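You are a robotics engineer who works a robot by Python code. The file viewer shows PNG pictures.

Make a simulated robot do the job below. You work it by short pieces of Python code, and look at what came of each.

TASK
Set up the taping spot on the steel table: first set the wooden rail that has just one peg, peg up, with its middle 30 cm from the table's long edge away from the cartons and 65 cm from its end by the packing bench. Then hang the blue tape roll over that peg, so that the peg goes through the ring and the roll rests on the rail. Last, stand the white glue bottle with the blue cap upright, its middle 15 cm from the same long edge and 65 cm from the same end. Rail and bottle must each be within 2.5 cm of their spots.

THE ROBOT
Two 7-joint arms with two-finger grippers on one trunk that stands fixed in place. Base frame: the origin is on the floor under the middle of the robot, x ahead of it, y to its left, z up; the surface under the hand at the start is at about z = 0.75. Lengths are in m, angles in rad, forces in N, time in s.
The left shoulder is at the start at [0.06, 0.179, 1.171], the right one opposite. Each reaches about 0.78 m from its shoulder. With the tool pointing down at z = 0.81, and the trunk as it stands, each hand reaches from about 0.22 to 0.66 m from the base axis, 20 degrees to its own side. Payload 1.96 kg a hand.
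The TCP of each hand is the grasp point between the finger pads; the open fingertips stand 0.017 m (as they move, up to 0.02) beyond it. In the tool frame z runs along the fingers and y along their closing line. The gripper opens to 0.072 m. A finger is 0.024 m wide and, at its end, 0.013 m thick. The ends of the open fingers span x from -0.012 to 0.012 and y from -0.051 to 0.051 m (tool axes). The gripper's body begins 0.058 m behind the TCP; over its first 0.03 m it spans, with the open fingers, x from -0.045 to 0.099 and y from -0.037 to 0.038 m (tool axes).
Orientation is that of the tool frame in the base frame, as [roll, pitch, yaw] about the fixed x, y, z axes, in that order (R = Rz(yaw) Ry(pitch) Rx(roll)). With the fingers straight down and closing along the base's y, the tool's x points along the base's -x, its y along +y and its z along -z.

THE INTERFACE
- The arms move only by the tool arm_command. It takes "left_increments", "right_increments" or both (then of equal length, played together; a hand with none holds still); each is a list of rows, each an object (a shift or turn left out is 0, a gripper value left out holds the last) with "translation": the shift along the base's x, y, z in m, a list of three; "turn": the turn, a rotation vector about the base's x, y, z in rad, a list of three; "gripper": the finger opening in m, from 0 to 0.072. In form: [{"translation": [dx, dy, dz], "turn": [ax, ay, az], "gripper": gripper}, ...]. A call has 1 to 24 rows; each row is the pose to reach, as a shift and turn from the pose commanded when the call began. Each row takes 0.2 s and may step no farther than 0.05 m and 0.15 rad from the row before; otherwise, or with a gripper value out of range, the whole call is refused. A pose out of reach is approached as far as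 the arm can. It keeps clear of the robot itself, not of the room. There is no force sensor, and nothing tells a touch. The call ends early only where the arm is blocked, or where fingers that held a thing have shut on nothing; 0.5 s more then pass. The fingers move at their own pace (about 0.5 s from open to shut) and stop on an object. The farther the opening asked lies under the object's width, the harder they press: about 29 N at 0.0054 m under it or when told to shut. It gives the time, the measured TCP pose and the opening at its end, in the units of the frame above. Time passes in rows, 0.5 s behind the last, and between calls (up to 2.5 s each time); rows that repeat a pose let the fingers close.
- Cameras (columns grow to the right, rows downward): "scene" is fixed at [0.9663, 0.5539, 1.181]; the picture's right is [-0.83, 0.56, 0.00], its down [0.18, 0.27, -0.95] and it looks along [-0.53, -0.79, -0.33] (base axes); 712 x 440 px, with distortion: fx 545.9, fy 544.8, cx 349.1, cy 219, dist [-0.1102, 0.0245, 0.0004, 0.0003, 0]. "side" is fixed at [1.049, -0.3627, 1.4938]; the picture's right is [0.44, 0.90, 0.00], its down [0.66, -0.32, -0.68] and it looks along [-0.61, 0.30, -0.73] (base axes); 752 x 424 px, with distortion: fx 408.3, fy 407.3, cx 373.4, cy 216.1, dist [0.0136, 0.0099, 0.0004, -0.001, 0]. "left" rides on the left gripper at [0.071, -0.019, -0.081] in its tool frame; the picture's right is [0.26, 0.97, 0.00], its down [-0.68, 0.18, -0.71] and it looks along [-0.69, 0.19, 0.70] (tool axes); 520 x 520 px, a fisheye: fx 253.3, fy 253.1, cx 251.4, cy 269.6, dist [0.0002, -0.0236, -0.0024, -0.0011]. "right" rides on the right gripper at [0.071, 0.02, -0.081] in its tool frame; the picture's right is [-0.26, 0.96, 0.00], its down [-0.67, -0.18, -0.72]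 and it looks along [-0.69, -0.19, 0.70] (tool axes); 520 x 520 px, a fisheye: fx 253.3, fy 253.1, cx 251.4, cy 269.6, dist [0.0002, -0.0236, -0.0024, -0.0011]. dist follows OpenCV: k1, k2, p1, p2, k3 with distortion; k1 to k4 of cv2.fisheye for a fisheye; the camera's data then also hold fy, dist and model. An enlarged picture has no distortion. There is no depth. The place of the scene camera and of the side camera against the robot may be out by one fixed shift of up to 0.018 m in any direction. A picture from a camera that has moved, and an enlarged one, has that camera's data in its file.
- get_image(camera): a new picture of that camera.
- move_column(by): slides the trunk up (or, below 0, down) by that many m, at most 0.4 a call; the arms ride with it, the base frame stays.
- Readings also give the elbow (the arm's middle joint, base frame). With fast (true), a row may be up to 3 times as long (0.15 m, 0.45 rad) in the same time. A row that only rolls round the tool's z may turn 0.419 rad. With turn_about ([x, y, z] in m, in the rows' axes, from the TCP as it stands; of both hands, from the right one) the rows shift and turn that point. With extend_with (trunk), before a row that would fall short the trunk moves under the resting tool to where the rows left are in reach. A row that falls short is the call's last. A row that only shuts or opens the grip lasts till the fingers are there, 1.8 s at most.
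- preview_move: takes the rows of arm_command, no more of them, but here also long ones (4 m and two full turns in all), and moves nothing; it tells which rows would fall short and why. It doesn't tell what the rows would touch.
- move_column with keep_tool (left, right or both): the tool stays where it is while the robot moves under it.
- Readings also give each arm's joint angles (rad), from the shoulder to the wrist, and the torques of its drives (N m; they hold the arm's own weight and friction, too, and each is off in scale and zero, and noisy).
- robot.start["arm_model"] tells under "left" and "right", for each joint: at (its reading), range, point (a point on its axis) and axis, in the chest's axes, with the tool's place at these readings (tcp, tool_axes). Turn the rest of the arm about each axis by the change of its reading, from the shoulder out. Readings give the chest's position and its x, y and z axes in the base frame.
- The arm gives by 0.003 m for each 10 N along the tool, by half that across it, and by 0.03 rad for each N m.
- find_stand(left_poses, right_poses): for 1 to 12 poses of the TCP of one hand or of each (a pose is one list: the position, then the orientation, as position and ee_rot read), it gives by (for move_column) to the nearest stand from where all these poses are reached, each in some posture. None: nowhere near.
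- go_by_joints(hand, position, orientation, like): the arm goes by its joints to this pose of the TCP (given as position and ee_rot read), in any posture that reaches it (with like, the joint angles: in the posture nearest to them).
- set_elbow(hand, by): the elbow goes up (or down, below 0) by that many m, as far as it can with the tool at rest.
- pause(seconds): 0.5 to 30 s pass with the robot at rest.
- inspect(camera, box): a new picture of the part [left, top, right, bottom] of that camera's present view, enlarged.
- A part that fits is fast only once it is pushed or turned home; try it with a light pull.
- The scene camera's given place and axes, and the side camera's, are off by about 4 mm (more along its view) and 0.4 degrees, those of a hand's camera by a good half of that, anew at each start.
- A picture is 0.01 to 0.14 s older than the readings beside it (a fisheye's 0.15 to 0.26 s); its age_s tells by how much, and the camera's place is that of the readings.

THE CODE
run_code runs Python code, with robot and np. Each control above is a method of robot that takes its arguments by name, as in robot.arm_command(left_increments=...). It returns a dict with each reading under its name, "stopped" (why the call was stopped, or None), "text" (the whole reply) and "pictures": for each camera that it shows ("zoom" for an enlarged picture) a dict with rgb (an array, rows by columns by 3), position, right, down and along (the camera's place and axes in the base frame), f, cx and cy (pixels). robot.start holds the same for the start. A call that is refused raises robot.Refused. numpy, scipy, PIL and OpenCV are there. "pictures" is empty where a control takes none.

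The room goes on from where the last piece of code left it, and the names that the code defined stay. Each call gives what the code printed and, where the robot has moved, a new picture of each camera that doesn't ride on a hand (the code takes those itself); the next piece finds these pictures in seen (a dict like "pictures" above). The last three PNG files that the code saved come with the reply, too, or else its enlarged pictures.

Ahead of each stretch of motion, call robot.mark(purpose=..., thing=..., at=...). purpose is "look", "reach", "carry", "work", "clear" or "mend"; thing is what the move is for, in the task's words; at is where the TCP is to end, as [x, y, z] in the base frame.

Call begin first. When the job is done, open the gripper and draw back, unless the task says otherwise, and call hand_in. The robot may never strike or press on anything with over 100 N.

Request:
begin()

```text
The code runs in /workdir/runs/start0.
clock: 0.0
left_position: [0.3874, 0.1116, 1.0923]
left_ee_rot: [-3.141, -0.001, -3.141]
left_width: 0.0722
left_joint angles: [-0.182, 0.086, 0.019, 2.112, -0.002, 0.942, 0.201]
left_joint torques: [0.76, -6.41, 0.28, -7.94, -0.04, 0.04, -0.05]
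left_elbow: [0.1188, 0.1645, 1.4387]
right_position: [0.424, -0.2929, 1.0479]
right_ee_rot: [3.14, -0.002, 3.141]
right_width: 0.0719
right_joint angles: [0.284, 0.333, -0.021, 1.95, 0.01, 0.859, -0.311]
right_joint torques: [0.35, -10.48, 0.24, -4.31, -0.04, 0.03, 0.02]
right_elbow: [0.1758, -0.2144, 1.4139]
trunk travel left (down, up): [-0.716, 0.274]
chest position: [0.0015, -0.0004, 1.1699]
chest axes: [[1.0, -0.0002, -0.0015], [0.0002, 1.0, 0.0004], [0.0015, -0.0004, 1.0]]
at 0 s; pictures: scene, side
```

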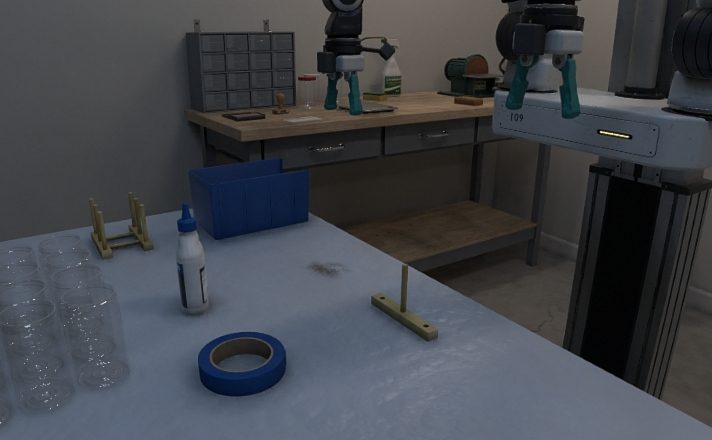

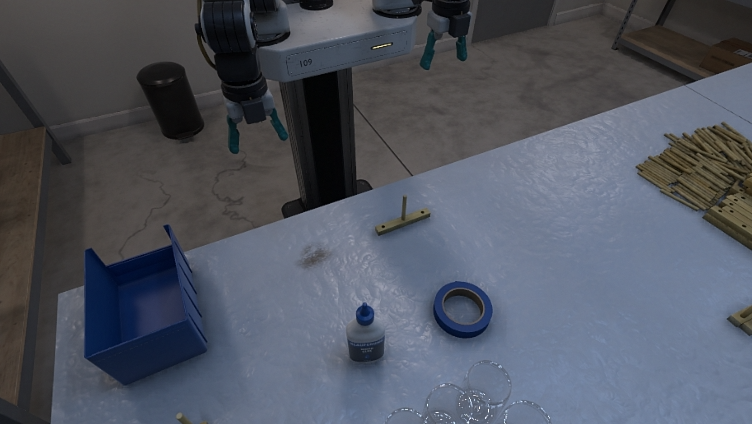

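```python
import numpy as np, cv2, json
from PIL import Image
print(robot.start.keys())
for k,v in robot.start['pictures'].items():
    print(k,{a:b for a,b in v.items() if a!='rgb'})
print(robot.start['arm_model'])
def save(p,name,s=1):
    im=Image.fromarray(p['rgb'])
    if s!=1: im=im.resize((int(im.width*s),int(im.height*s)),Image.BICUBIC)
    im.save(name)
L0=robot.get_image(camera='left')['pictures']['left']
R0=robot.get_image(camera='right')['pictures']['right']
print({a:b for a,b in L0.items() if a!='rgb'})
save(L0,'L0.png',2);save(R0,'R0.png',2)
save(robot.start['pictures']['side'],'side0.png',2)
```

```text
dict_keys(['stopped', 'text', 'clock', 'left_position', 'left_ee_rot', 'left_width', 'left_joint angles', 'left_joint torques', 'left_elbow', 'right_position', 'right_ee_rot', 'right_width', 'right_joint angles', 'right_joint torques', 'right_elbow', 'trunk travel left (down, up)', 'chest position', 'chest axes', 'pictures', 'arm_model'])
scene {'position': array([0.9663, 0.5539, 1.181 ]), 'right': array([-0.8309,  0.5564,  0.    ]), 'down': array([ 0.181 ,  0.2703, -0.9456]), 'along': array([-0.5261, -0.7857, -0.3254]), 'f': 545.9, 'cx': 349.1, 'cy': 219.0, 'fy': 544.8, 'dist': array([-0.1102,  0.0245,  0.0004,  0.0003,  0.    ]), 'model': 'radial', 'age_s': 0.096}
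right {'position': array([ 0.3529, -0.2738,  1.1284]), 'right': array([ 2.616e-01,  9.652e-01, -4.000e-04]), 'down': array([ 0.6766, -0.1832,  0.7132]), 'along': array([ 0.6882, -0.1869, -0.7009]), 'f': 253.3, 'cx': 251.4, 'cy': 269.6, 'fy': 253.1, 'dist': array([ 0.0002, -0.0236, -0.0024, -0.0011]), 'model': 'fisheye', 'age_s': 0.234}
left {'position': array([0.3156, 0.0927, 1.1726]), 'right': array([-0.2628,  0.9648,  0.    ]), 'down': array([0.674 , 0.1836, 0.7156]), 'along': array([ 0.6904,  0.1882, -0.6985]), 'f': 253.3, 'cx': 251.4, 'cy': 269.6, 'fy': 253.1, 'dist': array([ 0.0002, -0.0236, -0.0024, -0.0011]), 'model': 'fisheye', 'age_s': 0.173}
side {'position': array([ 1.049 , -0.3627,  1.4938]), 'right': array([0.4353, 0.9003, 0.    ]), 'down': array([ 0.6594, -0.3189, -0.6808]), 'along': array([-0.6129,  0.2964, -0.7324]), 'f': 408.3, 'cx': 373.4, 'cy': 216.1, 'fy': 407.3, 'dist': array([ 0.0136,  0.0099,  0.0004, -0.001 ,  0.    ]), 'model': 'radial', 'age_s': 0.063}
{'left': {'at': [-0.18204, 0.08587, 0.01833, 2.11237, -0.00209, 0.94265, 0.20159], 'range': [[-2.25147, 2.25147], [-0.31416, 2.70526], [-2.56563, 2.56563], [0.03491, 2.56563], [-2.86234, 2.86234], [-2.00713, 0.95993], [-3.00197, 3.00197]], 'point': [[0.0584, 0.179, -0.0996], [0.0583, 0.1791, 0.0004], [0.065, 0.1779, 0.0811], [0.1144, 0.1681, 0.2665], [0.2138, 0.1479, 0.2358], [0.3828, 0.1134, 0.111], [0.383, 0.1133, 0.041]], 'axis': [[-0.0015, 0.0004, 1.0], [0.181, 0.9835, -0.0002], [-0.0829, 0.0151, -0.9964], [0.199, 0.98, -0.0017], [-0.794, 0.1623, 0.5859], [0.2003, 0.9797, 0.0], [-0.0021, 0.0005, 1.0]], 'slides': [False, False, False, False, False, False, False], 'tcp': [0.3832, 0.1133, -0.077], 'tool_axes': [[-1.0, 0.0001, -0.0021], [0.0001, 1.0, -0.0005], [0.0021, -0.0005, -1.0]]}, 'right': {'at':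 [0.28362, 0.33266, -0.02182, 1.94988, 0.0103, 0.85853, -0.31067], 'range': [[-2.25147, 2.25147], [-0.31416, 2.70526], [-2.56563, 2.56563], [0.03491, 2.56563], [-2.86234, 2.86234], [-2.00713, 0.95993], [-3.00197, 3.00197]], 'point': [[0.0584, -0.1781, -0.0994], [0.0583, -0.178, 0.0006], [0.0835, -0.1854, 0.0771], [0.1737, -0.2124, 0.2446], [0.2675, -0.2422, 0.2055], [0.4213, -0.2915, 0.0667], [0.4214, -0.2915, -0.0033]], 'axis': [[0.0015, -0.0004, -1.0], [0.2799, 0.96, 0.0], [0.3121, -0.091, 0.9457], [0.2996, 0.954, -0.0071], [0.722, -0.2316, -0.6519], [0.3061, 0.952, 0.0007], [0.0022, 0.0001, -1.0]], 'slides': [False, False, False, False, False, False, False], 'tcp': [0.4217, -0.2915, -0.1213], 'tool_axes': [[-1.0, 0.0004, -0.0022], [0.0004, 1.0, 0.0001], [0.0022, 0.0001, -1.0]]}}
{'position': array([0.3156, 0.0927, 1.1726]), 'right': array([-0.2628,  0.9648,  0.    ]), 'down': array([0.674 , 0.1836, 0.7156]), 'along': array([ 0.6904,  0.1882, -0.6985]), 'f': 253.3, 'cx': 251.4, 'cy': 269.6, 'fy': 253.1, 'dist': array([ 0.0002, -0.0236, -0.0024, -0.0011]), 'model': 'fisheye', 'age_s': 0.173}
at 0 s; pictures: L0.png, R0.png, side0.png
```

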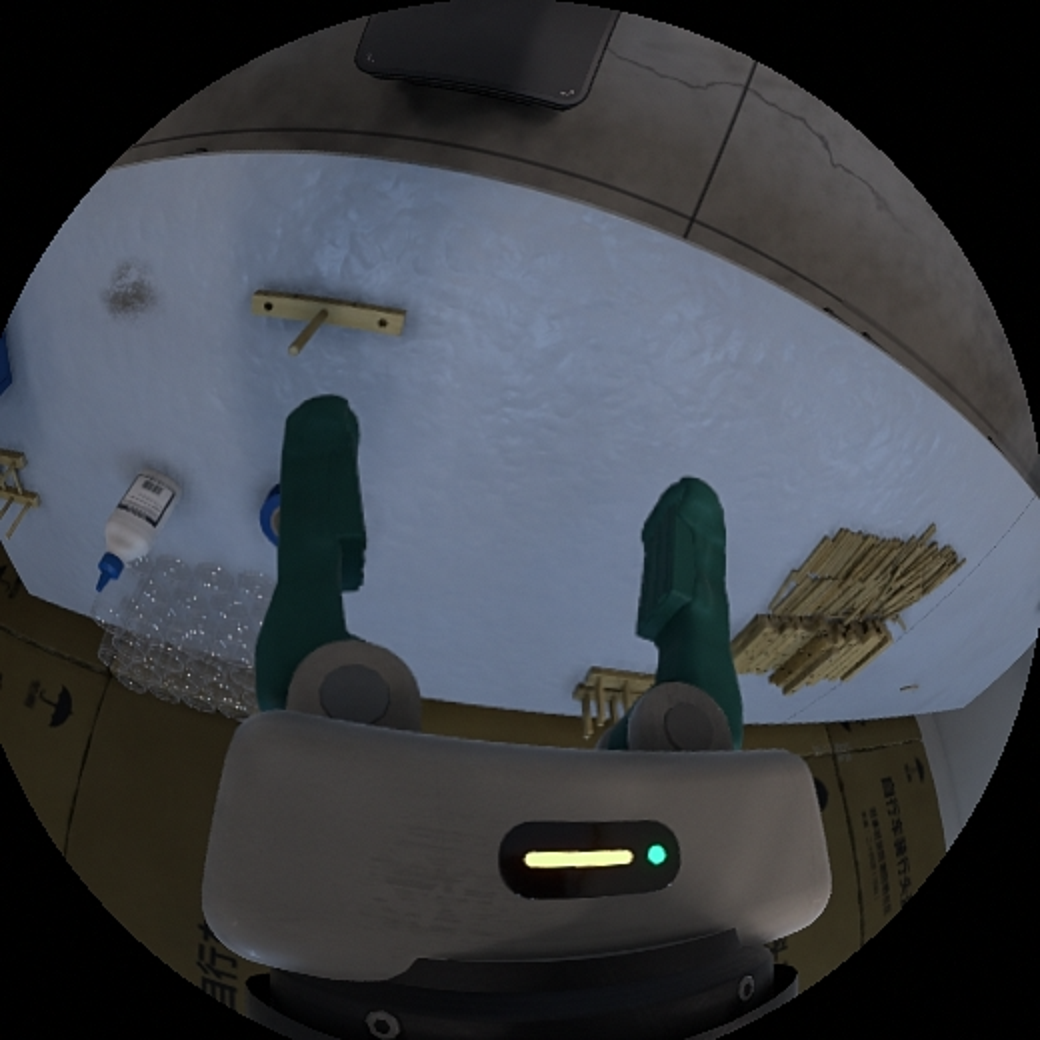

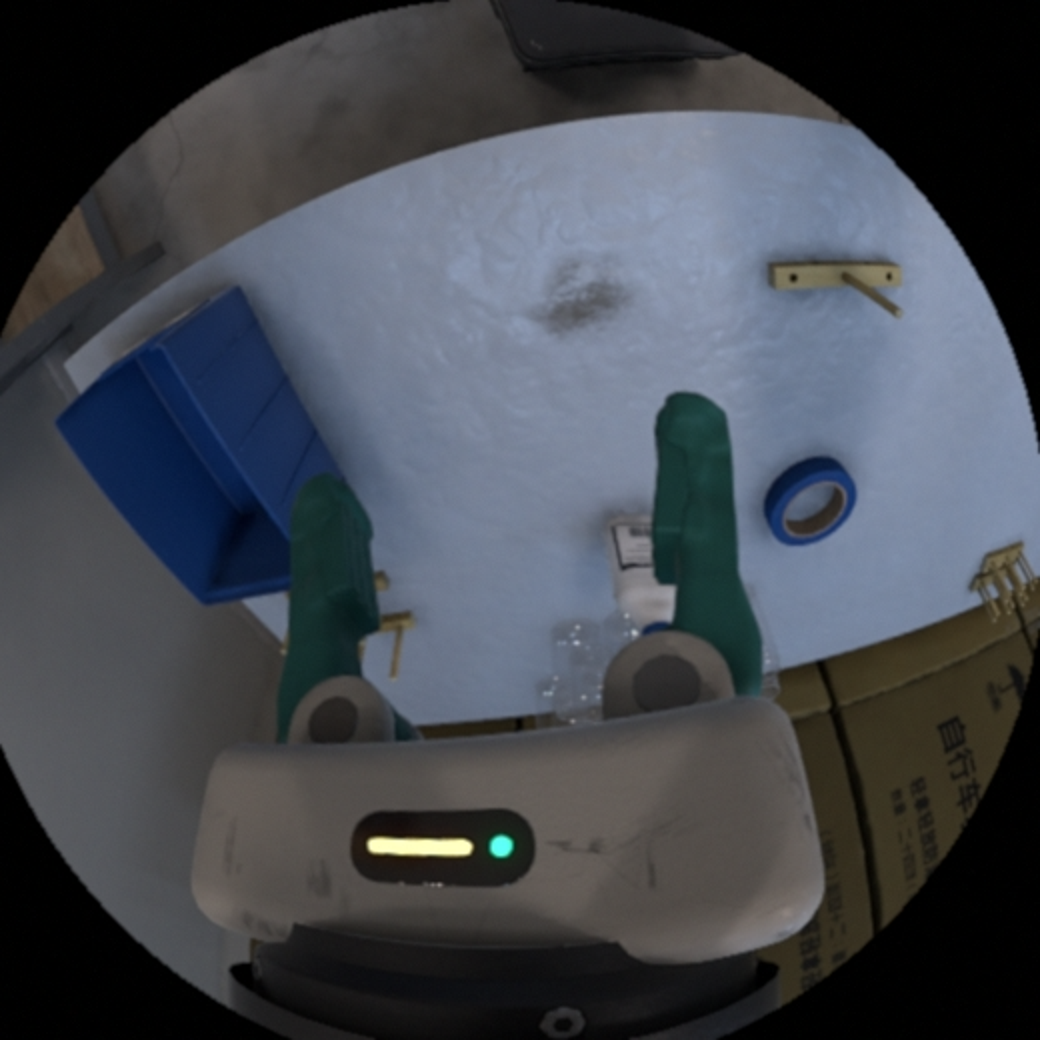

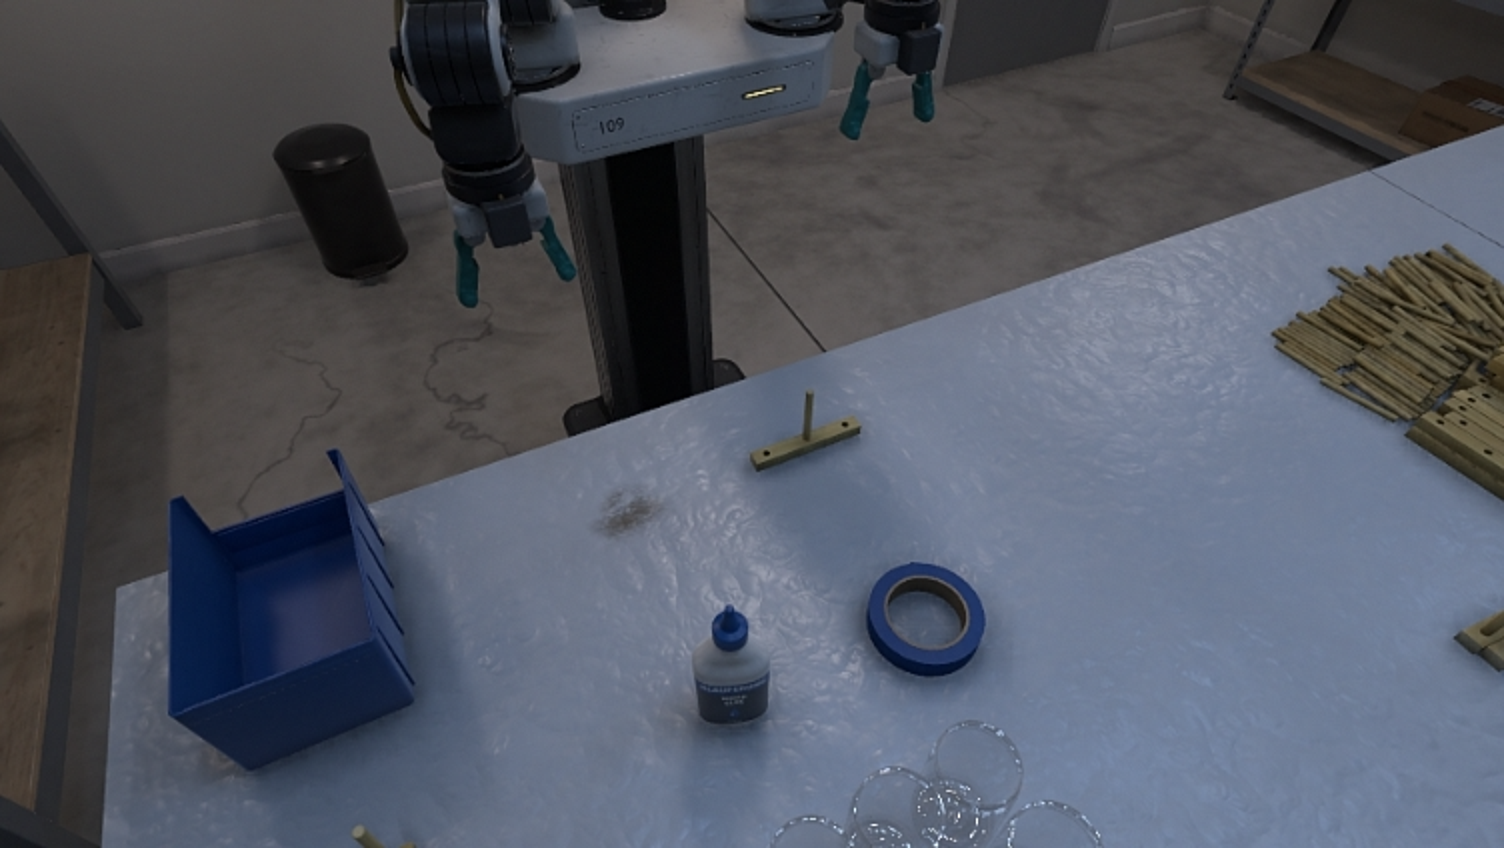

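```python
def KD(p):
    K=np.array([[p['f'],0,p['cx']],[0,p.get('fy',p['f']),p['cy']],[0,0,1.]])
    return K,np.array(p.get('dist',np.zeros(5)),float)
def Rc(p):
    M=np.array([p['right'],p['down'],p['along']],float)
    u,s,vt=np.linalg.svd(M); return u@vt
def ray(p,uv):
    K,D=KD(p); pts=np.array(uv,float).reshape(-1,1,2)
    if p.get('model')=='fisheye':
        x=(pts[:,0,0]-K[0,2])/K[0,0]; y=(pts[:,0,1]-K[1,2])/K[1,1]
        td=np.hypot(x,y); t=td.copy()
        for _ in range(30):
            f=t*(1+D[0]*t**2+D[1]*t**4+D[2]*t**6+D[3]*t**8)-td
            df=1+3*D[0]*t**2+5*D[1]*t**4+7*D[2]*t**6+9*D[3]*t**8
            t-=f/df
        s=np.sin(t)/np.maximum(td,1e-9)
        d=np.stack([x*s,y*s,np.cos(t)],1)
    else:
        n=cv2.undistortPoints(pts,K,D).reshape(-1,2)
        d=np.c_[n,np.ones(len(n))]; d/=np.linalg.norm(d,axis=1)[:,None]
    d=d@Rc(p)
    return d[0] if np.ndim(uv)==1 else d
def proj(p,X):
    K,D=KD(p); X2=np.atleast_2d(np.array(X,float))
    c=(X2-p['position'])@Rc(p).T
    if p.get('model')=='fisheye':
        r=np.hypot(c[:,0],c[:,1]); t=np.arctan2(r,c[:,2])
        td=t*(1+D[0]*t**2+D[1]*t**4+D[2]*t**6+D[3]*t**8)
        uv=np.stack([K[0,0]*td*c[:,0]/r+K[0,2],K[1,1]*td*c[:,1]/r+K[1,2]],1)
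    else:
        uv=cv2.projectPoints(c.reshape(-1,1,3),np.zeros(3),np.zeros(3),K,D)[0].reshape(-1,2)
    return uv[0] if np.ndim(X)==1 else uv
def onz(p,uv,z):
    d=ray(p,uv); o=np.array(p['position'])
    if d.ndim==1: return o+d*(z-o[2])/d[2]
    return o+d*((z-o[2])/d[:,2])[:,None]
def tri(obs):
    A=np.zeros((3,3));b=np.zeros(3);L=[]
    for p,uv in obs:
        d=ray(p,uv);M=np.eye(3)-np.outer(d,d);A+=M;b+=M@p['position'];L.append((M,p['position']))
    X=np.linalg.solve(A,b)
    return X,[float(np.linalg.norm(M@(X-o))) for M,o in L]
def zoom(cam,box):
    return robot.inspect(camera=cam,box=box)['pictures']['zoom']
np.set_printoptions(precision=4,suppress=True)
S0=robot.start['pictures']['scene'];D0=robot.start['pictures']['side']
Z={}
Z['side_rail']=zoom('side',[365,180,445,250])
Z['scene_rail']=zoom('scene',[355,255,455,350])
Z['left_rail']=zoom('left',[115,120,215,200])
for k in Z: print(k,Z[k]['rgb'].shape,{a:b for a,b in Z[k].items() if a!='rgb'}); save(Z[k],k+'.png')
```

```text
side_rail (421, 752, 3) {'position': array([ 1.049 , -0.3627,  1.4938]), 'right': array([0.4353, 0.9003, 0.    ]), 'down': array([ 0.6594, -0.3189, -0.6808]), 'along': array([-0.6129,  0.2964, -0.7324]), 'f': 2449.1, 'cx': 186.3, 'cy': 216.9, 'age_s': 0.063}
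scene_rail (443, 712, 3) {'position': array([0.9663, 0.5539, 1.181 ]), 'right': array([-0.8309,  0.5564,  0.    ]), 'down': array([ 0.181 ,  0.2703, -0.9456]), 'along': array([-0.5261, -0.7857, -0.3254]), 'f': 2503.1, 'cx': 97.2, 'cy': -165.6, 'age_s': 0.096}
left_rail (520, 520, 3) {'position': array([0.3156, 0.0927, 1.1726]), 'right': array([-0.2628,  0.9648,  0.    ]), 'down': array([0.674 , 0.1836, 0.7156]), 'along': array([ 0.6904,  0.1882, -0.6985]), 'f': 934.8, 'cx': 658.8, 'cy': 754.3, 'age_s': 0.173}
at 0 s; pictures: side_rail.png, scene_rail.png, left_rail.png
```

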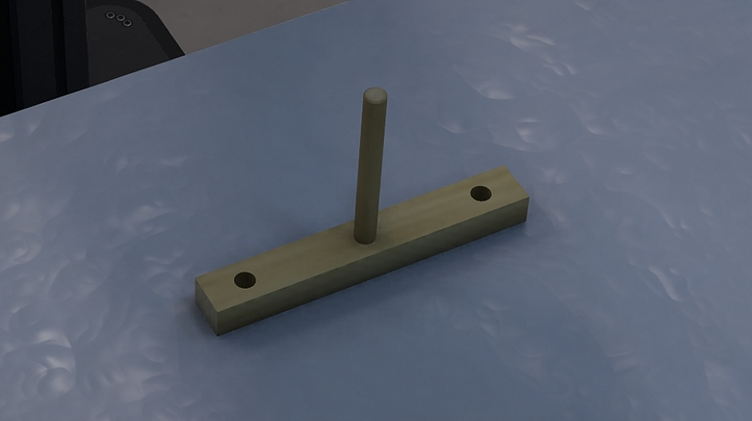

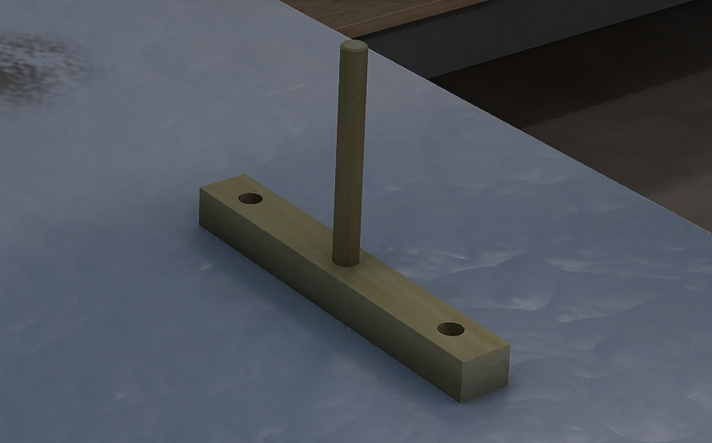

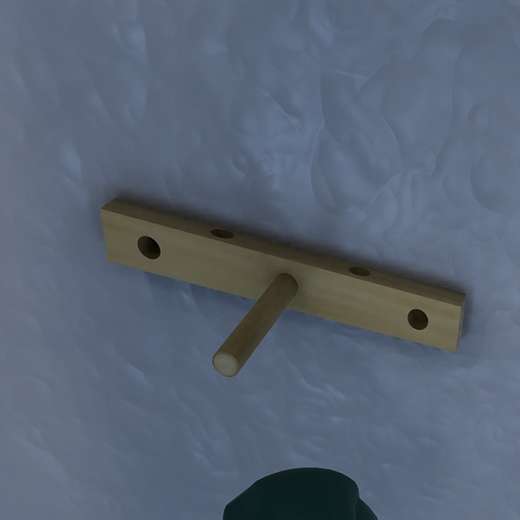

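```python
Z['right_rail']=zoom('right',[375,110,465,175])
Z['side_corner']=zoom('side',[20,260,130,424])
Z['right_corner']=zoom('right',[10,150,80,220])
for k in ['right_rail','side_corner','right_corner']: print(k,Z[k]['rgb'].shape,{a:b for a,b in Z[k].items() if a!='rgb'}); save(Z[k],k+'.png')
```

```text
right_rail (520, 520, 3) {'position': array([ 0.3529, -0.2738,  1.1284]), 'right': array([ 0.2616,  0.9652, -0.0004]), 'down': array([ 0.6766, -0.1832,  0.7132]), 'along': array([ 0.6882, -0.1869, -0.7009]), 'f': 519.9, 'cx': -293.0, 'cy': 675.9, 'age_s': 0.234}
side_corner (421, 752, 3) {'position': array([ 1.049 , -0.3627,  1.4938]), 'right': array([0.4353, 0.9003, 0.    ]), 'down': array([ 0.6594, -0.3189, -0.6808]), 'along': array([-0.6129,  0.2964, -0.7324]), 'f': 1057.2, 'cx': 1004.6, 'cy': -111.9, 'age_s': 0.063}
right_corner (520, 520, 3) {'position': array([ 0.3529, -0.2738,  1.1284]), 'right': array([ 0.2616,  0.9652, -0.0004]), 'down': array([ 0.6766, -0.1832,  0.7132]), 'along': array([ 0.6882, -0.1869, -0.7009]), 'f': 526.7, 'cx': 953.7, 'cy': 559.1, 'age_s': 0.234}
at 0 s; pictures: right_rail.png, side_corner.png, right_corner.png
```

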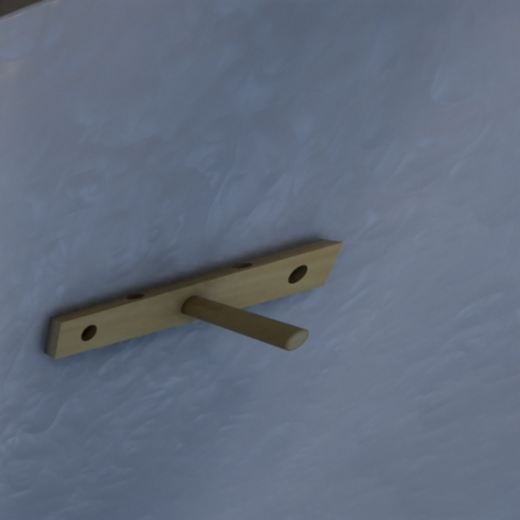

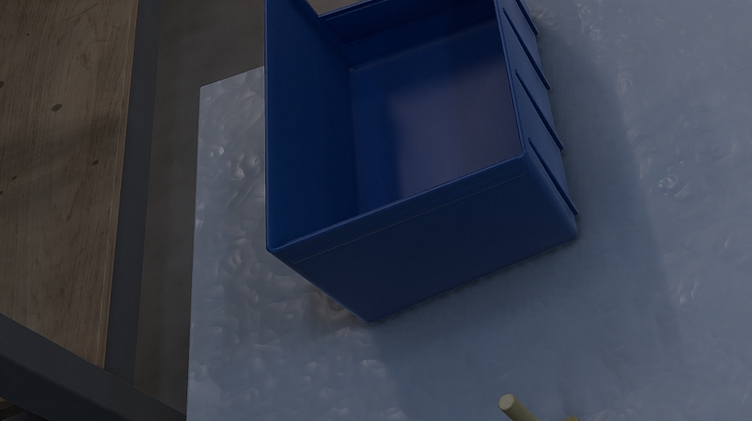

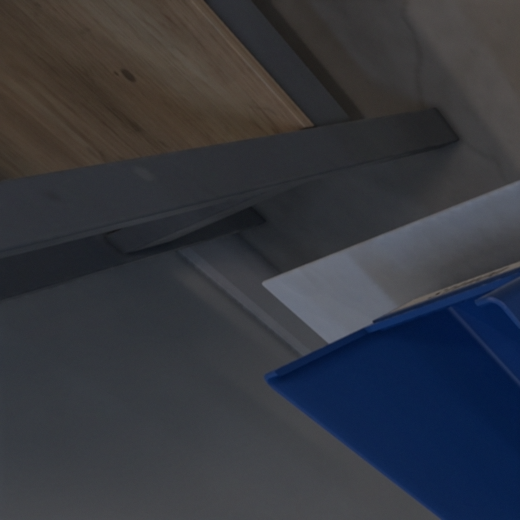

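```python
Z['side_tape']=zoom('side',[420,270,505,345])
Z['scene_tape']=zoom('scene',[185,320,300,405])
Z['right_tape']=zoom('right',[370,215,440,285])
for k in ['side_tape','scene_tape','right_tape']: print(k,Z[k]['rgb'].shape); save(Z[k],k+'.png')
```

```text
side_tape (421, 752, 3)
scene_tape (443, 712, 3)
right_tape (520, 520, 3)
at 0 s; pictures: side_tape.png, scene_tape.png, right_tape.png
```

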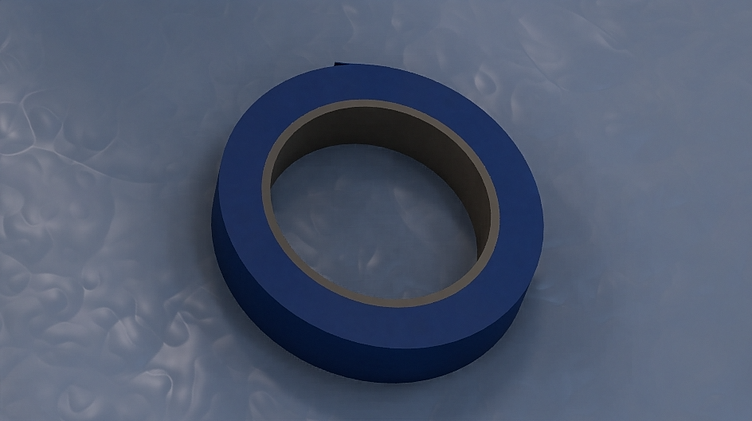

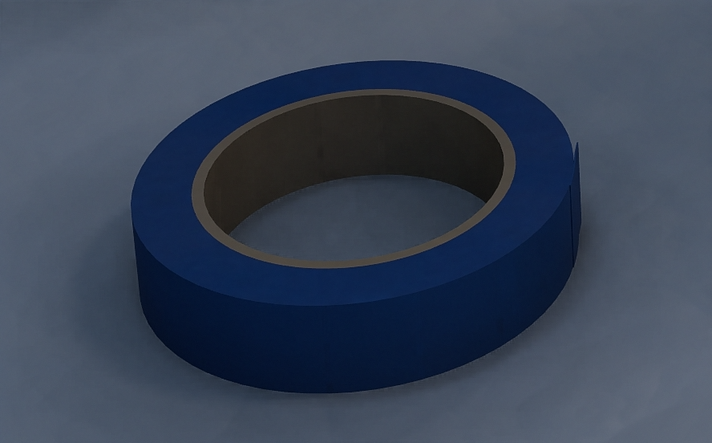

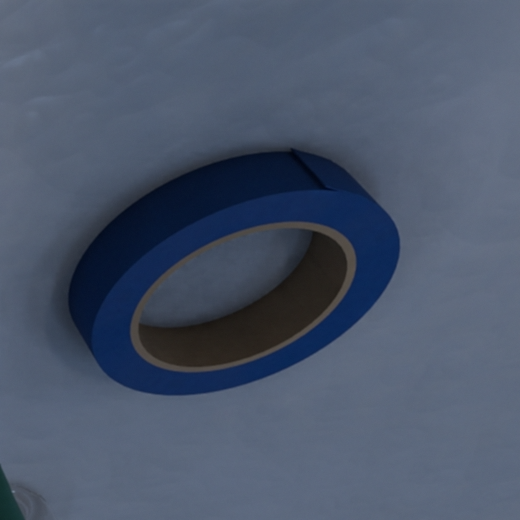

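```python
Z['side_b']=zoom('side',[325,295,405,370])
Z['scene_b']=zoom('scene',[140,195,250,325])
Z['left_b']=zoom('left',[30,225,105,305])
for k in ['side_b','scene_b','left_b']: print(k,Z[k]['rgb'].shape); save(Z[k],k+'.png')
```

```text
side_b (421, 752, 3)
scene_b (443, 712, 3)
left_b (520, 520, 3)
at 0 s; pictures: side_b.png, scene_b.png, left_b.png
```

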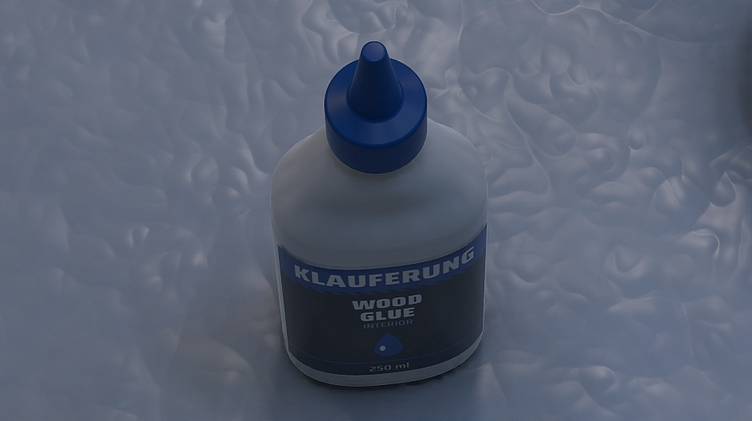

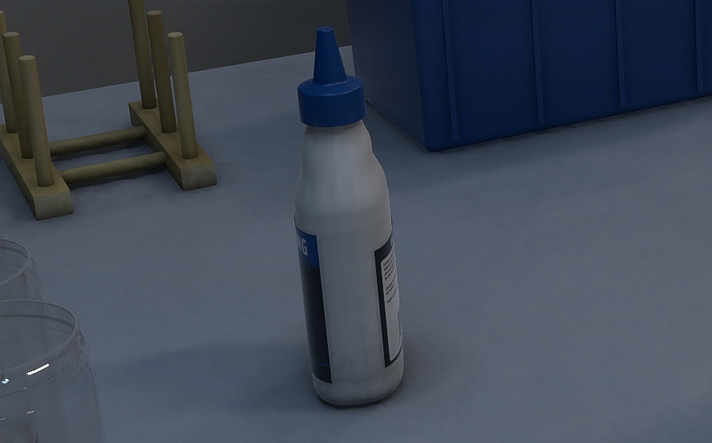

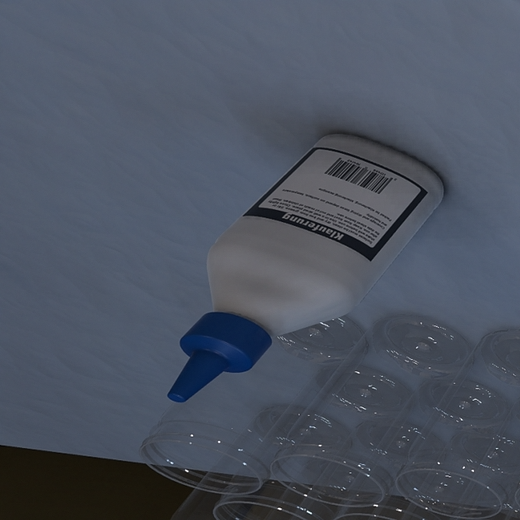

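```python
obs={
'holeR':[('side_rail',(245,280)),('scene_rail',(250.5,198.5)),('left_rail',(149,247.5)),('right_rail',(89,332.5))],
'holeL':[('side_rail',(481,193.5)),('scene_rail',(451,329)),('left_rail',(418,319.5)),('right_rail',(298,274))],
'pegtop':[('side_rail',(375.3,95)),('scene_rail',(354,45)),('left_rail',(225,365)),('right_rail',(297.5,340))],
'cRfar':[('side_rail',(217.5,312)),('scene_rail',(199.5,188)),('left_rail',(107,260)),('right_rail',(55,358.5))],
'cRnear':[('side_rail',(195.5,279)),('scene_rail',(244,174.5)),('left_rail',(101,209)),('right_rail',(60,321.5))],
'cLfar':[('side_rail',(529,196)),('scene_rail',(463,362)),('left_rail',(455.5,351.5)),('right_rail',(323,286))],
'cLnear':[('side_rail',(503.5,166)),('scene_rail',(510.5,344)),('left_rail',(461.5,305)),('right_rail',(342,241.5))],
'bRfar':[('side_rail',(218.5,335)),('scene_rail',(199.5,224))],
'bLfar':[('side_rail',(526.5,220.5)),('scene_rail',(461.5,402.5))],
'bLnear':[('scene_rail',(508,384)),('left_rail',(466,294))],
'corner':[('side_corner',(200.5,87)),('right_corner',(262,284))],
'btip':[('side_b',(374,49.5)),('scene_b',(324.5,29)),('left_b',(175.5,397.5))],
'tab':[('side_tape',(334.5,62)),('scene_tape',(577.5,142.5)),('right_tape',(327,187))],
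}
for k,o in obs.items():
    X,r=tri([(Z[a],b) for a,b in o]);print(k,X,np.round(r,4))
    oo=[(Z[a],b) for a,b in o if a[0] in 'lr']
    if len(oo)>1: print('    hands',tri(oo))
    oo=[(Z[a],b) for a,b in o if a[0] in 's']
    if len(oo)>1: print('    fixed',tri(oo))
Z['side_rg']=zoom('side',[205,90,305,165])
Z['scene_rg']=zoom('scene',[300,45,400,125])
Z['scene_lg']=zoom('scene',[490,40,600,125])
for k in ['side_rg','scene_rg','scene_lg']: save(Z[k],k+'.png')
```

```text
holeR [ 0.4862 -0.0701  0.7729] [0.0049 0.0034 0.0025 0.0076]
    hands (array([ 0.4904, -0.0724,  0.7623]), [0.0019368347965660476, 0.0019368347965661862])
    fixed (array([ 0.488 , -0.0662,  0.7773]), [0.001301840580933913, 0.0013018405809339416])
holeL [0.4865 0.0356 0.7725] [0.0061 0.0032 0.0015 0.0081]
    hands (array([0.4904, 0.0346, 0.762 ]), [0.002044669265381873, 0.002044669265381922])
    fixed (array([0.489 , 0.0399, 0.7778]), [0.0007519646828548162, 0.0007519646828548569])
pegtop [ 0.4863 -0.0171  0.8504] [0.0053 0.0038 0.0017 0.0081]
    hands (array([ 0.4905, -0.0189,  0.8411]), [0.0018030397833226344, 0.0018030397833223744])
    fixed (array([ 0.4881, -0.0132,  0.8551]), [0.0009222141236515307, 0.0009222141236514136])
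cRfar [ 0.4958 -0.0869  0.7726] [0.0049 0.0033 0.0024 0.0073]
    hands (array([ 0.5   , -0.0894,  0.7622]), [0.0018576272795921501, 0.0018576272795920166])
    fixed (array([ 0.4978, -0.083 ,  0.7769]), [0.0013655952031026248, 0.001365595203102532])
cRnear [ 0.4764 -0.087   0.7722] [0.0049 0.0037 0.0031 0.0079]
    hands (array([ 0.4806, -0.0896,  0.7609]), [0.0023351241741003683, 0.0023351241741004594])
    fixed (array([ 0.4783, -0.0831,  0.7766]), [0.0015146154941100389, 0.0015146154941099214])
cLfar [0.4963 0.0523 0.7722] [0.0063 0.0031 0.0011 0.0081]
    hands (array([0.5004, 0.0515, 0.7616]), [0.0016947790580799443, 0.001694779058079987])
    fixed (array([0.4987, 0.0566, 0.7776]), [0.0005858238898577634, 0.0005858238898579024])
cLnear [0.4765 0.0522 0.7716] [0.0062 0.0035 0.0014 0.0083]
    hands (array([0.4804, 0.0516, 0.7605]), [0.0018860190720883894, 0.001886019072088401])
    fixed (array([0.4791, 0.0564, 0.7772]), [0.0008167458676939786, 0.0008167458676940542])
bRfar [ 0.4979 -0.0826  0.7631] [0.0014 0.0014]
    fixed (array([ 0.4979, -0.0826,  0.7631]), [0.0013709389610065755, 0.001370938961006267])
bLfar [0.4989 0.0569 0.7635] [0.0008 0.0008]
    fixed (array([0.4989, 0.0569, 0.7635]), [0.0007880541694260603, 0.0007880541694260739])
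bLnear [0.4766 0.0536 0.7617] [0.0006 0.0006]
corner [ 0.3493 -0.7449  0.7579] [0.0013 0.0013]
btip [ 0.7401 -0.2298  0.9337] [0.0025 0.0045 0.0034]
    fixed (array([ 0.7417, -0.23  ,  0.937 ]), [0.0026719416228922987, 0.0026719416228923407])
tab [ 0.691  -0.0096  0.7822] [0.007  0.0036 0.0069]
    fixed (array([ 0.694 , -0.0051,  0.7885]), [0.0017465066962809607, 0.0017465066962811394])
at 0 s; pictures: side_rg.png, scene_rg.png, scene_lg.png
```

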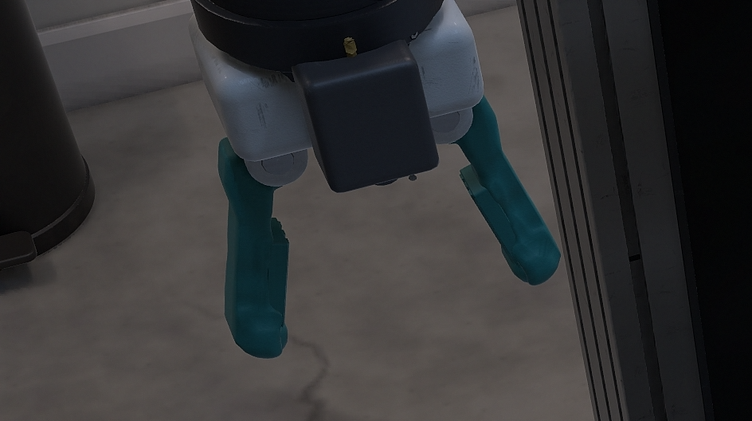

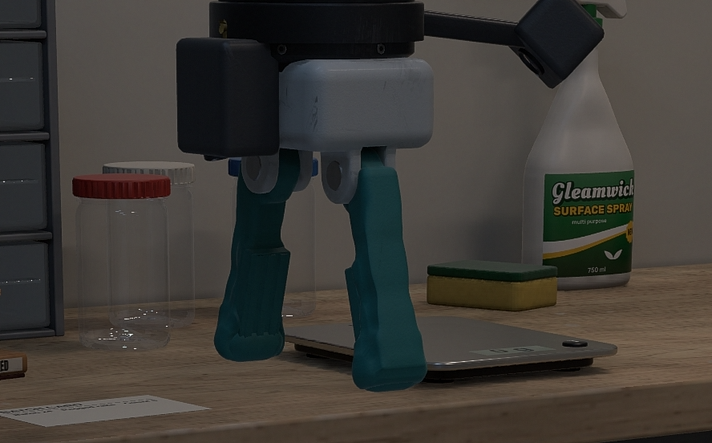

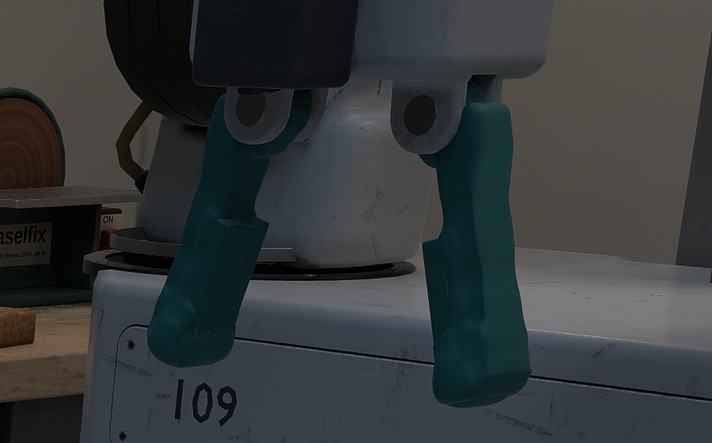

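```python
from scipy.optimize import least_squares
from scipy.spatial.transform import Rotation as Rot
from scipy.ndimage import map_coordinates, gaussian_filter
def edge_pts(p,A,B,n=30,half=6):
    g=p['rgb'].astype(float); g=g[...,2]-0.5*g[...,0]
    g=gaussian_filter(g,0.7)
    out=[]
    for t in np.linspace(0,1,n):
        X=np.array(A)*(1-t)+np.array(B)*t
        u=proj(p,X);u2=proj(p,X+(np.array(B)-np.array(A))*1e-3)
        if not(8<u[0]<g.shape[1]-8 and 8<u[1]<g.shape[0]-8): continue
        tt=(u2-u)/np.linalg.norm(u2-u);nn=np.array([-tt[1],tt[0]])
        s=np.arange(-half,half+.01,0.1)
        prof=np.mean([map_coordinates(g,[u[1]+s*nn[1]+k*tt[1],u[0]+s*nn[0]+k*tt[0]],order=3) for k in(-2,-1,0,1,2)],0)
        d=np.abs(np.gradient(prof));i=d.argmax()
        out.append(u+s[i]*nn)
    return np.array(out)
for nm,p,z,ys in [('side',D0,0.763,(-0.45,0.9)),('scene',S0,0.763,(-0.45,0.35)),('left',L0,0.748,(-0.15,0.7)),('right',R0,0.748,(-0.55,0.0))]:
    e=edge_pts(p,[0.35,ys[0],z],[0.35,ys[1],z],n=10,half=8)
    print(nm);print(onz(p,e,z)[:,:2].T)
for nm,p,z,xs in [('side',D0,0.763,(0.37,0.6)),('scene',S0,0.763,(0.55,0.95)),('right',R0,0.748,(0.36,1.0))]:
    e=edge_pts(p,[xs[0],-0.745,z],[xs[1],-0.745,z],n=10,half=8)
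    print(nm);print(onz(p,e,z)[:,:2].T)
for hand in ['left','right']:
    P=np.array(robot.start[hand+'_position'])
    for s in(-1,1):
        X=P+[0,s*0.0445,-0.012]
        print(hand,s,[ (k,proj(Z[k],X)) for k in ['side_rg','scene_rg','scene_lg']])
```

```text
side
[[ 0.3497  0.3497  0.349   0.3496  0.3489  0.3484  0.348   0.3475  0.3474
   0.3464]
 [-0.45   -0.3    -0.1498  0.0001  0.1504  0.3007  0.4511  0.6016  0.7519
   0.903 ]]
scene
[[ 0.3434  0.345   0.3456  0.3466  0.3478  0.3491  0.3503  0.3515  0.3523
   0.3538]
 [-0.4574 -0.3662 -0.2762 -0.1861 -0.0961 -0.0061  0.0835  0.1729  0.2619
   0.3509]]
left
[[ 0.3484  0.3506  0.351   0.351   0.3509  0.3508  0.35    0.349   0.35
   0.3497]
 [-0.1504 -0.0555  0.039   0.1334  0.2278  0.3222  0.4167  0.5112  0.6056
   0.7001]]
right
[[ 0.3475  0.3475  0.3476  0.3471  0.3473  0.347   0.3469  0.3472  0.3474
   0.3471]
 [-0.5503 -0.4891 -0.4279 -0.3667 -0.3054 -0.2442 -0.1829 -0.1216 -0.0603
   0.0013]]
side
[[ 0.3703  0.3957  0.4215  0.4469  0.4727  0.4981  0.5235  0.5492  0.5746
   0.6003]
 [-0.7445 -0.7448 -0.7443 -0.7447 -0.7442 -0.7444 -0.7447 -0.7445 -0.7447
  -0.7446]]
scene
[[ 0.5595  0.5779  0.6376  0.6822  0.7343  0.7712  0.8208  0.8605  0.9051
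   0.9498]
 [-0.7125 -0.8081 -0.7507 -0.7506 -0.707  -0.752  -0.7073 -0.7533 -0.7539
  -0.7545]]
right
[[ 0.3584  0.4311  0.5028  0.5669  0.6339  0.7205  0.7914  0.8772  0.9043
   1.0255]
 [-0.756  -0.7446 -0.7507 -0.716  -0.713  -0.7566 -0.754  -0.776  -0.7112
  -0.7759]]
left -1 [('side_rg', array([1306.8232,  -91.6661])), ('scene_rg', array([1209.9315,  374.7457])), ('scene_lg', array([152.2429, 384.6856]))]
left 1 [('side_rg', array([1510.961 , -142.4859])), ('scene_rg', array([1526.5477,  421.5812])), ('scene_lg', array([438.8246, 427.0783]))]
right -1 [('side_rg', array([251.3977, 364.8741])), ('scene_rg', array([221.83  , 376.5905])), ('scene_lg', array([-742.1263,  386.3554]))]
right 1 [('side_rg', array([522.3321, 290.6308])), ('scene_rg', array([363.7657, 408.3352])), ('scene_lg', array([-613.6548,  415.0888]))]
at 0 s; pictures: none, as the robot has not moved
```

```python
cams=['side','scene','left','right']
def corr(p,cam,par):
    i=cams.index(cam); t=par[6*i:6*i+3]; w=par[6*i+3:6*i+6]
    q=dict(p); R=Rc(p)
    R2=Rot.from_rotvec(w).as_matrix()@R
    q['right'],q['down'],q['along']=R2
    q['position']=np.array(p['position'])+t@R+(par[24:27] if i<2 else 0)
    return q
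E=[]
for nm,p,z,ys in [('side',D0,0.763,(-0.45,0.9)),('scene',S0,0.763,(-0.45,0.35)),('left',L0,0.748,(-0.08,0.3)),('right',R0,0.748,(-0.55,0.0))]:
    E.append((nm,p,edge_pts(p,[0.35,ys[0],z],[0.35,ys[1],z],n=8,half=8),'long'))
E.append(('side',D0,edge_pts(D0,[0.37,-0.745,.763],[0.6,-0.745,.763],n=5),'end'))
E.append(('scene',Z['scene_b'],np.array([[60,93.5],[120,84],[250,62.5],[345,47]]),'end'))
names=list(obs)
OB={k:[(a.split('_')[0],Z[a],b) for a,b in o] for k,o in obs.items()}
tips=[('side',Z['side_rg'],(260,340),'right',-1),('side',Z['side_rg'],(535,265),'right',1),
('scene',Z['scene_rg'],(248,347),'right',-1),('scene',Z['scene_rg'],(390,376),'right',1),
('scene',Z['scene_lg'],(190,343),'left',-1),('scene',Z['scene_lg'],(481,381),'left',1)]
ontable=['bRfar','bLfar','bLnear','corner']
def res(v):
    par=v[:27]; zt,x0,y0,a=v[27:31]; P=v[31:].reshape(-1,3); r=[]
    for i in range(4):
        s=1 if i<2 else .6
        r+=list(par[6*i:6*i+3]/(np.array([.003,.003,.005])*s))+list(par[6*i+3:6*i+6]/(np.radians(.3)*s))
    r+=list(par[24:27]/.009)
    for k,X in zip(names,P):
        for c,p,uv in OB[k]:
            q=corr(p,c,par);d=X-q['position'];d/=np.linalg.norm(d)
            r+=list(np.cross(d,ray(q,uv))/(.0005 if c[0]=='s' else .001))
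        if k in ontable: r.append((X[2]-zt)/.0005)
        if k=='corner': r+=[(X[0]-x0)/.001,(X[1]-y0)/.001]
    for c,p,e,kind in E:
        X=onz(corr(p,c,par),e,zt)
        r+=list(((X[:,0]-x0-a*(X[:,1]-y0)) if kind=='long' else (X[:,1]-y0+a*(X[:,0]-x0)))/.0015)
    for c,p,uv,h,s in tips:
        X=np.array(robot.start[h+'_position'])+[0,s*0.0445,-0.012]
        q=corr(p,c,par);d=X-q['position']
        r+=list(np.cross(d,ray(q,uv))/.003)
    return np.array(r)
v0=np.r_[np.zeros(27),.75,.35,-.75,0,np.concatenate([tri([(p,uv) for c,p,uv in OB[k]])[0] for k in names])]
sol=least_squares(res,v0,x_scale=.001)
par=sol.x[:27];cov=np.linalg.inv(sol.jac.T@sol.jac);sd=np.sqrt(np.diag(cov))
print(sol.cost,len(sol.fun));print(par[:24].reshape(4,6),par[24:]);print(sol.x[27:31],sd[27:31])
PT=dict(zip(names,sol.x[31:].reshape(-1,3)))
for k,s in zip(names,sd[31:].reshape(-1,3)):print(k,PT[k],s)
```

```text
15.434322590204054 218
[[-0.0013  0.0002  0.001   0.0013  0.0023 -0.0025]
 [-0.      0.0011 -0.0021 -0.0014  0.0063  0.0056]
 [-0.0016 -0.0011 -0.0005 -0.002   0.0015 -0.0003]
 [ 0.0011  0.001  -0.0002  0.0003  0.0008 -0.0028]] [-0.0005 -0.0027 -0.0111]
[ 0.7511  0.3482 -0.7508  0.001 ] [0.0017 0.0019 0.0031 0.0021]
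holeR [ 0.489  -0.0734  0.766 ] [0.0014 0.0012 0.0016]
holeL [0.4891 0.0327 0.7659] [0.0015 0.0013 0.0017]
pegtop [ 0.4892 -0.0204  0.844 ] [0.0014 0.0012 0.0014]
cRfar [ 0.4987 -0.0902  0.7656] [0.0014 0.0012 0.0016]
cRnear [ 0.4791 -0.0904  0.7651] [0.0014 0.0012 0.0016]
cLfar [0.4988 0.0494 0.7656] [0.0015 0.0013 0.0017]
cLnear [0.479  0.0493 0.7651] [0.0015 0.0013 0.0017]
bRfar [ 0.4987 -0.0898  0.7514] [0.0015 0.0012 0.0017]
bLfar [0.4987 0.0498 0.7512] [0.0015 0.0013 0.0017]
bLnear [0.4793 0.0496 0.7513] [0.0015 0.0013 0.0017]
corner [ 0.3493 -0.7504  0.7511] [0.0019 0.0031 0.0017]
btip [ 0.7439 -0.2365  0.9261] [0.002  0.0014 0.0013]
tab [ 0.6943 -0.0118  0.7757] [0.0019 0.0013 0.0017]
at 0 s; pictures: none, as the robot has not moved
```

```python
C=lambda p,c:corr(p,c,par)
def circ(P):
    A=np.c_[2*P[:,0],2*P[:,1],np.ones(len(P))];s=np.linalg.lstsq(A,(P[:,:2]**2).sum(1),rcond=None)[0]
    r=np.sqrt(s[2]+s[0]**2+s[1]**2);return s[:2],r,np.std(np.linalg.norm(P[:,:2]-s[:2],axis=1))
def core_outline(p):
    im=p['rgb'].astype(float)
    blue=((im[...,2]-im[...,0])/(im.sum(2)+1)>0.27).astype(np.uint8)
    cs,h=cv2.findContours(blue,cv2.RETR_CCOMP,cv2.CHAIN_APPROX_NONE)
    inner=max([c for c,hh in zip(cs,h[0]) if hh[3]>=0],key=cv2.contourArea)
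    outer=max([c for c,hh in zip(cs,h[0]) if hh[3]<0],key=cv2.contourArea)
    return inner[:,0].astype(float),outer[:,0].astype(float)
for z in (0.772,0.775,0.778):
    for c in ['side','scene','right']:
        i,o=core_outline(Z[c+'_tape']); print(z,c,circ(onz(C(Z[c+'_tape'],c),i,z)))
q=C(Z['side_tape'],'side')
print('outer',circ(onz(q,[(360,64),(543,215),(400,348),(219,185),(260,95),(490,115),(280,310),(500,317)],.775)))
print('inner',circ(onz(q,[(365,107),(491,215),(395,299),(271,190)],.775)))
def draw(p,curves,name,s=1):
    im=cv2.resize(p['rgb'],None,fx=s,fy=s,interpolation=cv2.INTER_CUBIC)
    im=(255*(im/255.)**0.7).astype(np.uint8)
    for cu in curves:
        uv=(proj(p,np.atleast_2d(cu))+.5)*s-.5
        if len(uv)==1: cv2.circle(im,tuple(np.round(uv[0]).astype(int)),3,(255,0,0),1)
        else: cv2.polylines(im,[np.round(uv*16).astype(np.int32)],False,(255,60,0),1,cv2.LINE_AA,4)
    if name: Image.fromarray(im).save(name)
    return im
th=np.linspace(0,2*np.pi,61)
def ring(c,r,z): return np.c_[c[0]+r*np.cos(th),c[1]+r*np.sin(th),z+0*th]
def sup(c,a,b,yaw,z,n=3):
    x=a*np.sign(np.cos(th))*abs(np.cos(th))**(2/n);y=b*np.sign(np.sin(th))*abs(np.sin(th))**(2/n)
    return np.c_[c[0]+x*np.cos(yaw)-y*np.sin(yaw),c[1]+x*np.sin(yaw)+y*np.cos(yaw),z+0*th]
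# label corners
ql=C(Z['left_b'],'left');qs=C(Z['scene_b'],'scene');qd=C(Z['side_b'],'side')
X,r=tri([(ql,(371,261)),(qs,(375,250))]);print('label top',X,r);Y=onz(ql,(243,215),X[2]);print(Y,np.degrees(np.arctan2(*(X-Y)[[1,0]])))
X,r=tri([(ql,(428,192)),(qs,(385,367))]);print('label bot',X,r);Y=onz(ql,(314,148),X[2]);print(Y,np.degrees(np.arctan2(*(X-Y)[[1,0]])))
bc=PT['btip'][:2];yaw=np.radians(-20)
cur=[sup(bc,.02,.035,yaw,z) for z in(.755,.80,.845)]+[ring(bc,.015,z) for z in(.885,.90)]
for c in['side','scene','left']: draw(C(Z[c+'_b'],c),cur,c+'_bo.png')
```

```text
0.772 side (array([ 0.7477, -0.0278]), np.float64(0.041760526995256224), np.float64(0.00011255813319928682))
0.772 scene (array([ 0.747 , -0.0356]), np.float64(0.041922526062359494), np.float64(0.0001629701995283989))
0.772 right (array([ 0.7527, -0.0275]), np.float64(0.04201562540009587), np.float64(0.00017206117595558655))
0.775 side (array([ 0.7489, -0.0292]), np.float64(0.04158403222506332), np.float64(0.00011208242268312722))
0.775 scene (array([ 0.7487, -0.0312]), np.float64(0.04160617730879981), np.float64(0.00016174042106964056))
0.775 right (array([ 0.7493, -0.0296]), np.float64(0.04166277949682871), np.float64(0.0001706162116008099))
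0.778 side (array([ 0.7502, -0.0307]), np.float64(0.04140753745487579), np.float64(0.00011160671216696841))
0.778 scene (array([ 0.7504, -0.0267]), np.float64(0.04128982855522397), np.float64(0.00016051064261087564))
0.778 right (array([ 0.746 , -0.0317]), np.float64(0.0413099335935654), np.float64(0.0001691712472460356))
outer (array([ 0.749 , -0.0296]), np.float64(0.056485326804451945), np.float64(0.0005953398687807368))
inner (array([ 0.7493, -0.0291]), np.float64(0.03801052866969309), np.float64(2.9006147564218745e-06))
label top [ 0.7405 -0.2042  0.8285] [4.768155052828773e-05, 4.768155052835781e-05]
[ 0.7204 -0.2587  0.8285] 69.76135432075684
label bot [ 0.7407 -0.2046  0.7689] [0.0001931233362451509, 0.00019312333624514367]
[ 0.7216 -0.2591  0.7689] 70.61442269701817
at 0 s; pictures: side_bo.png, scene_bo.png, left_bo.png
```

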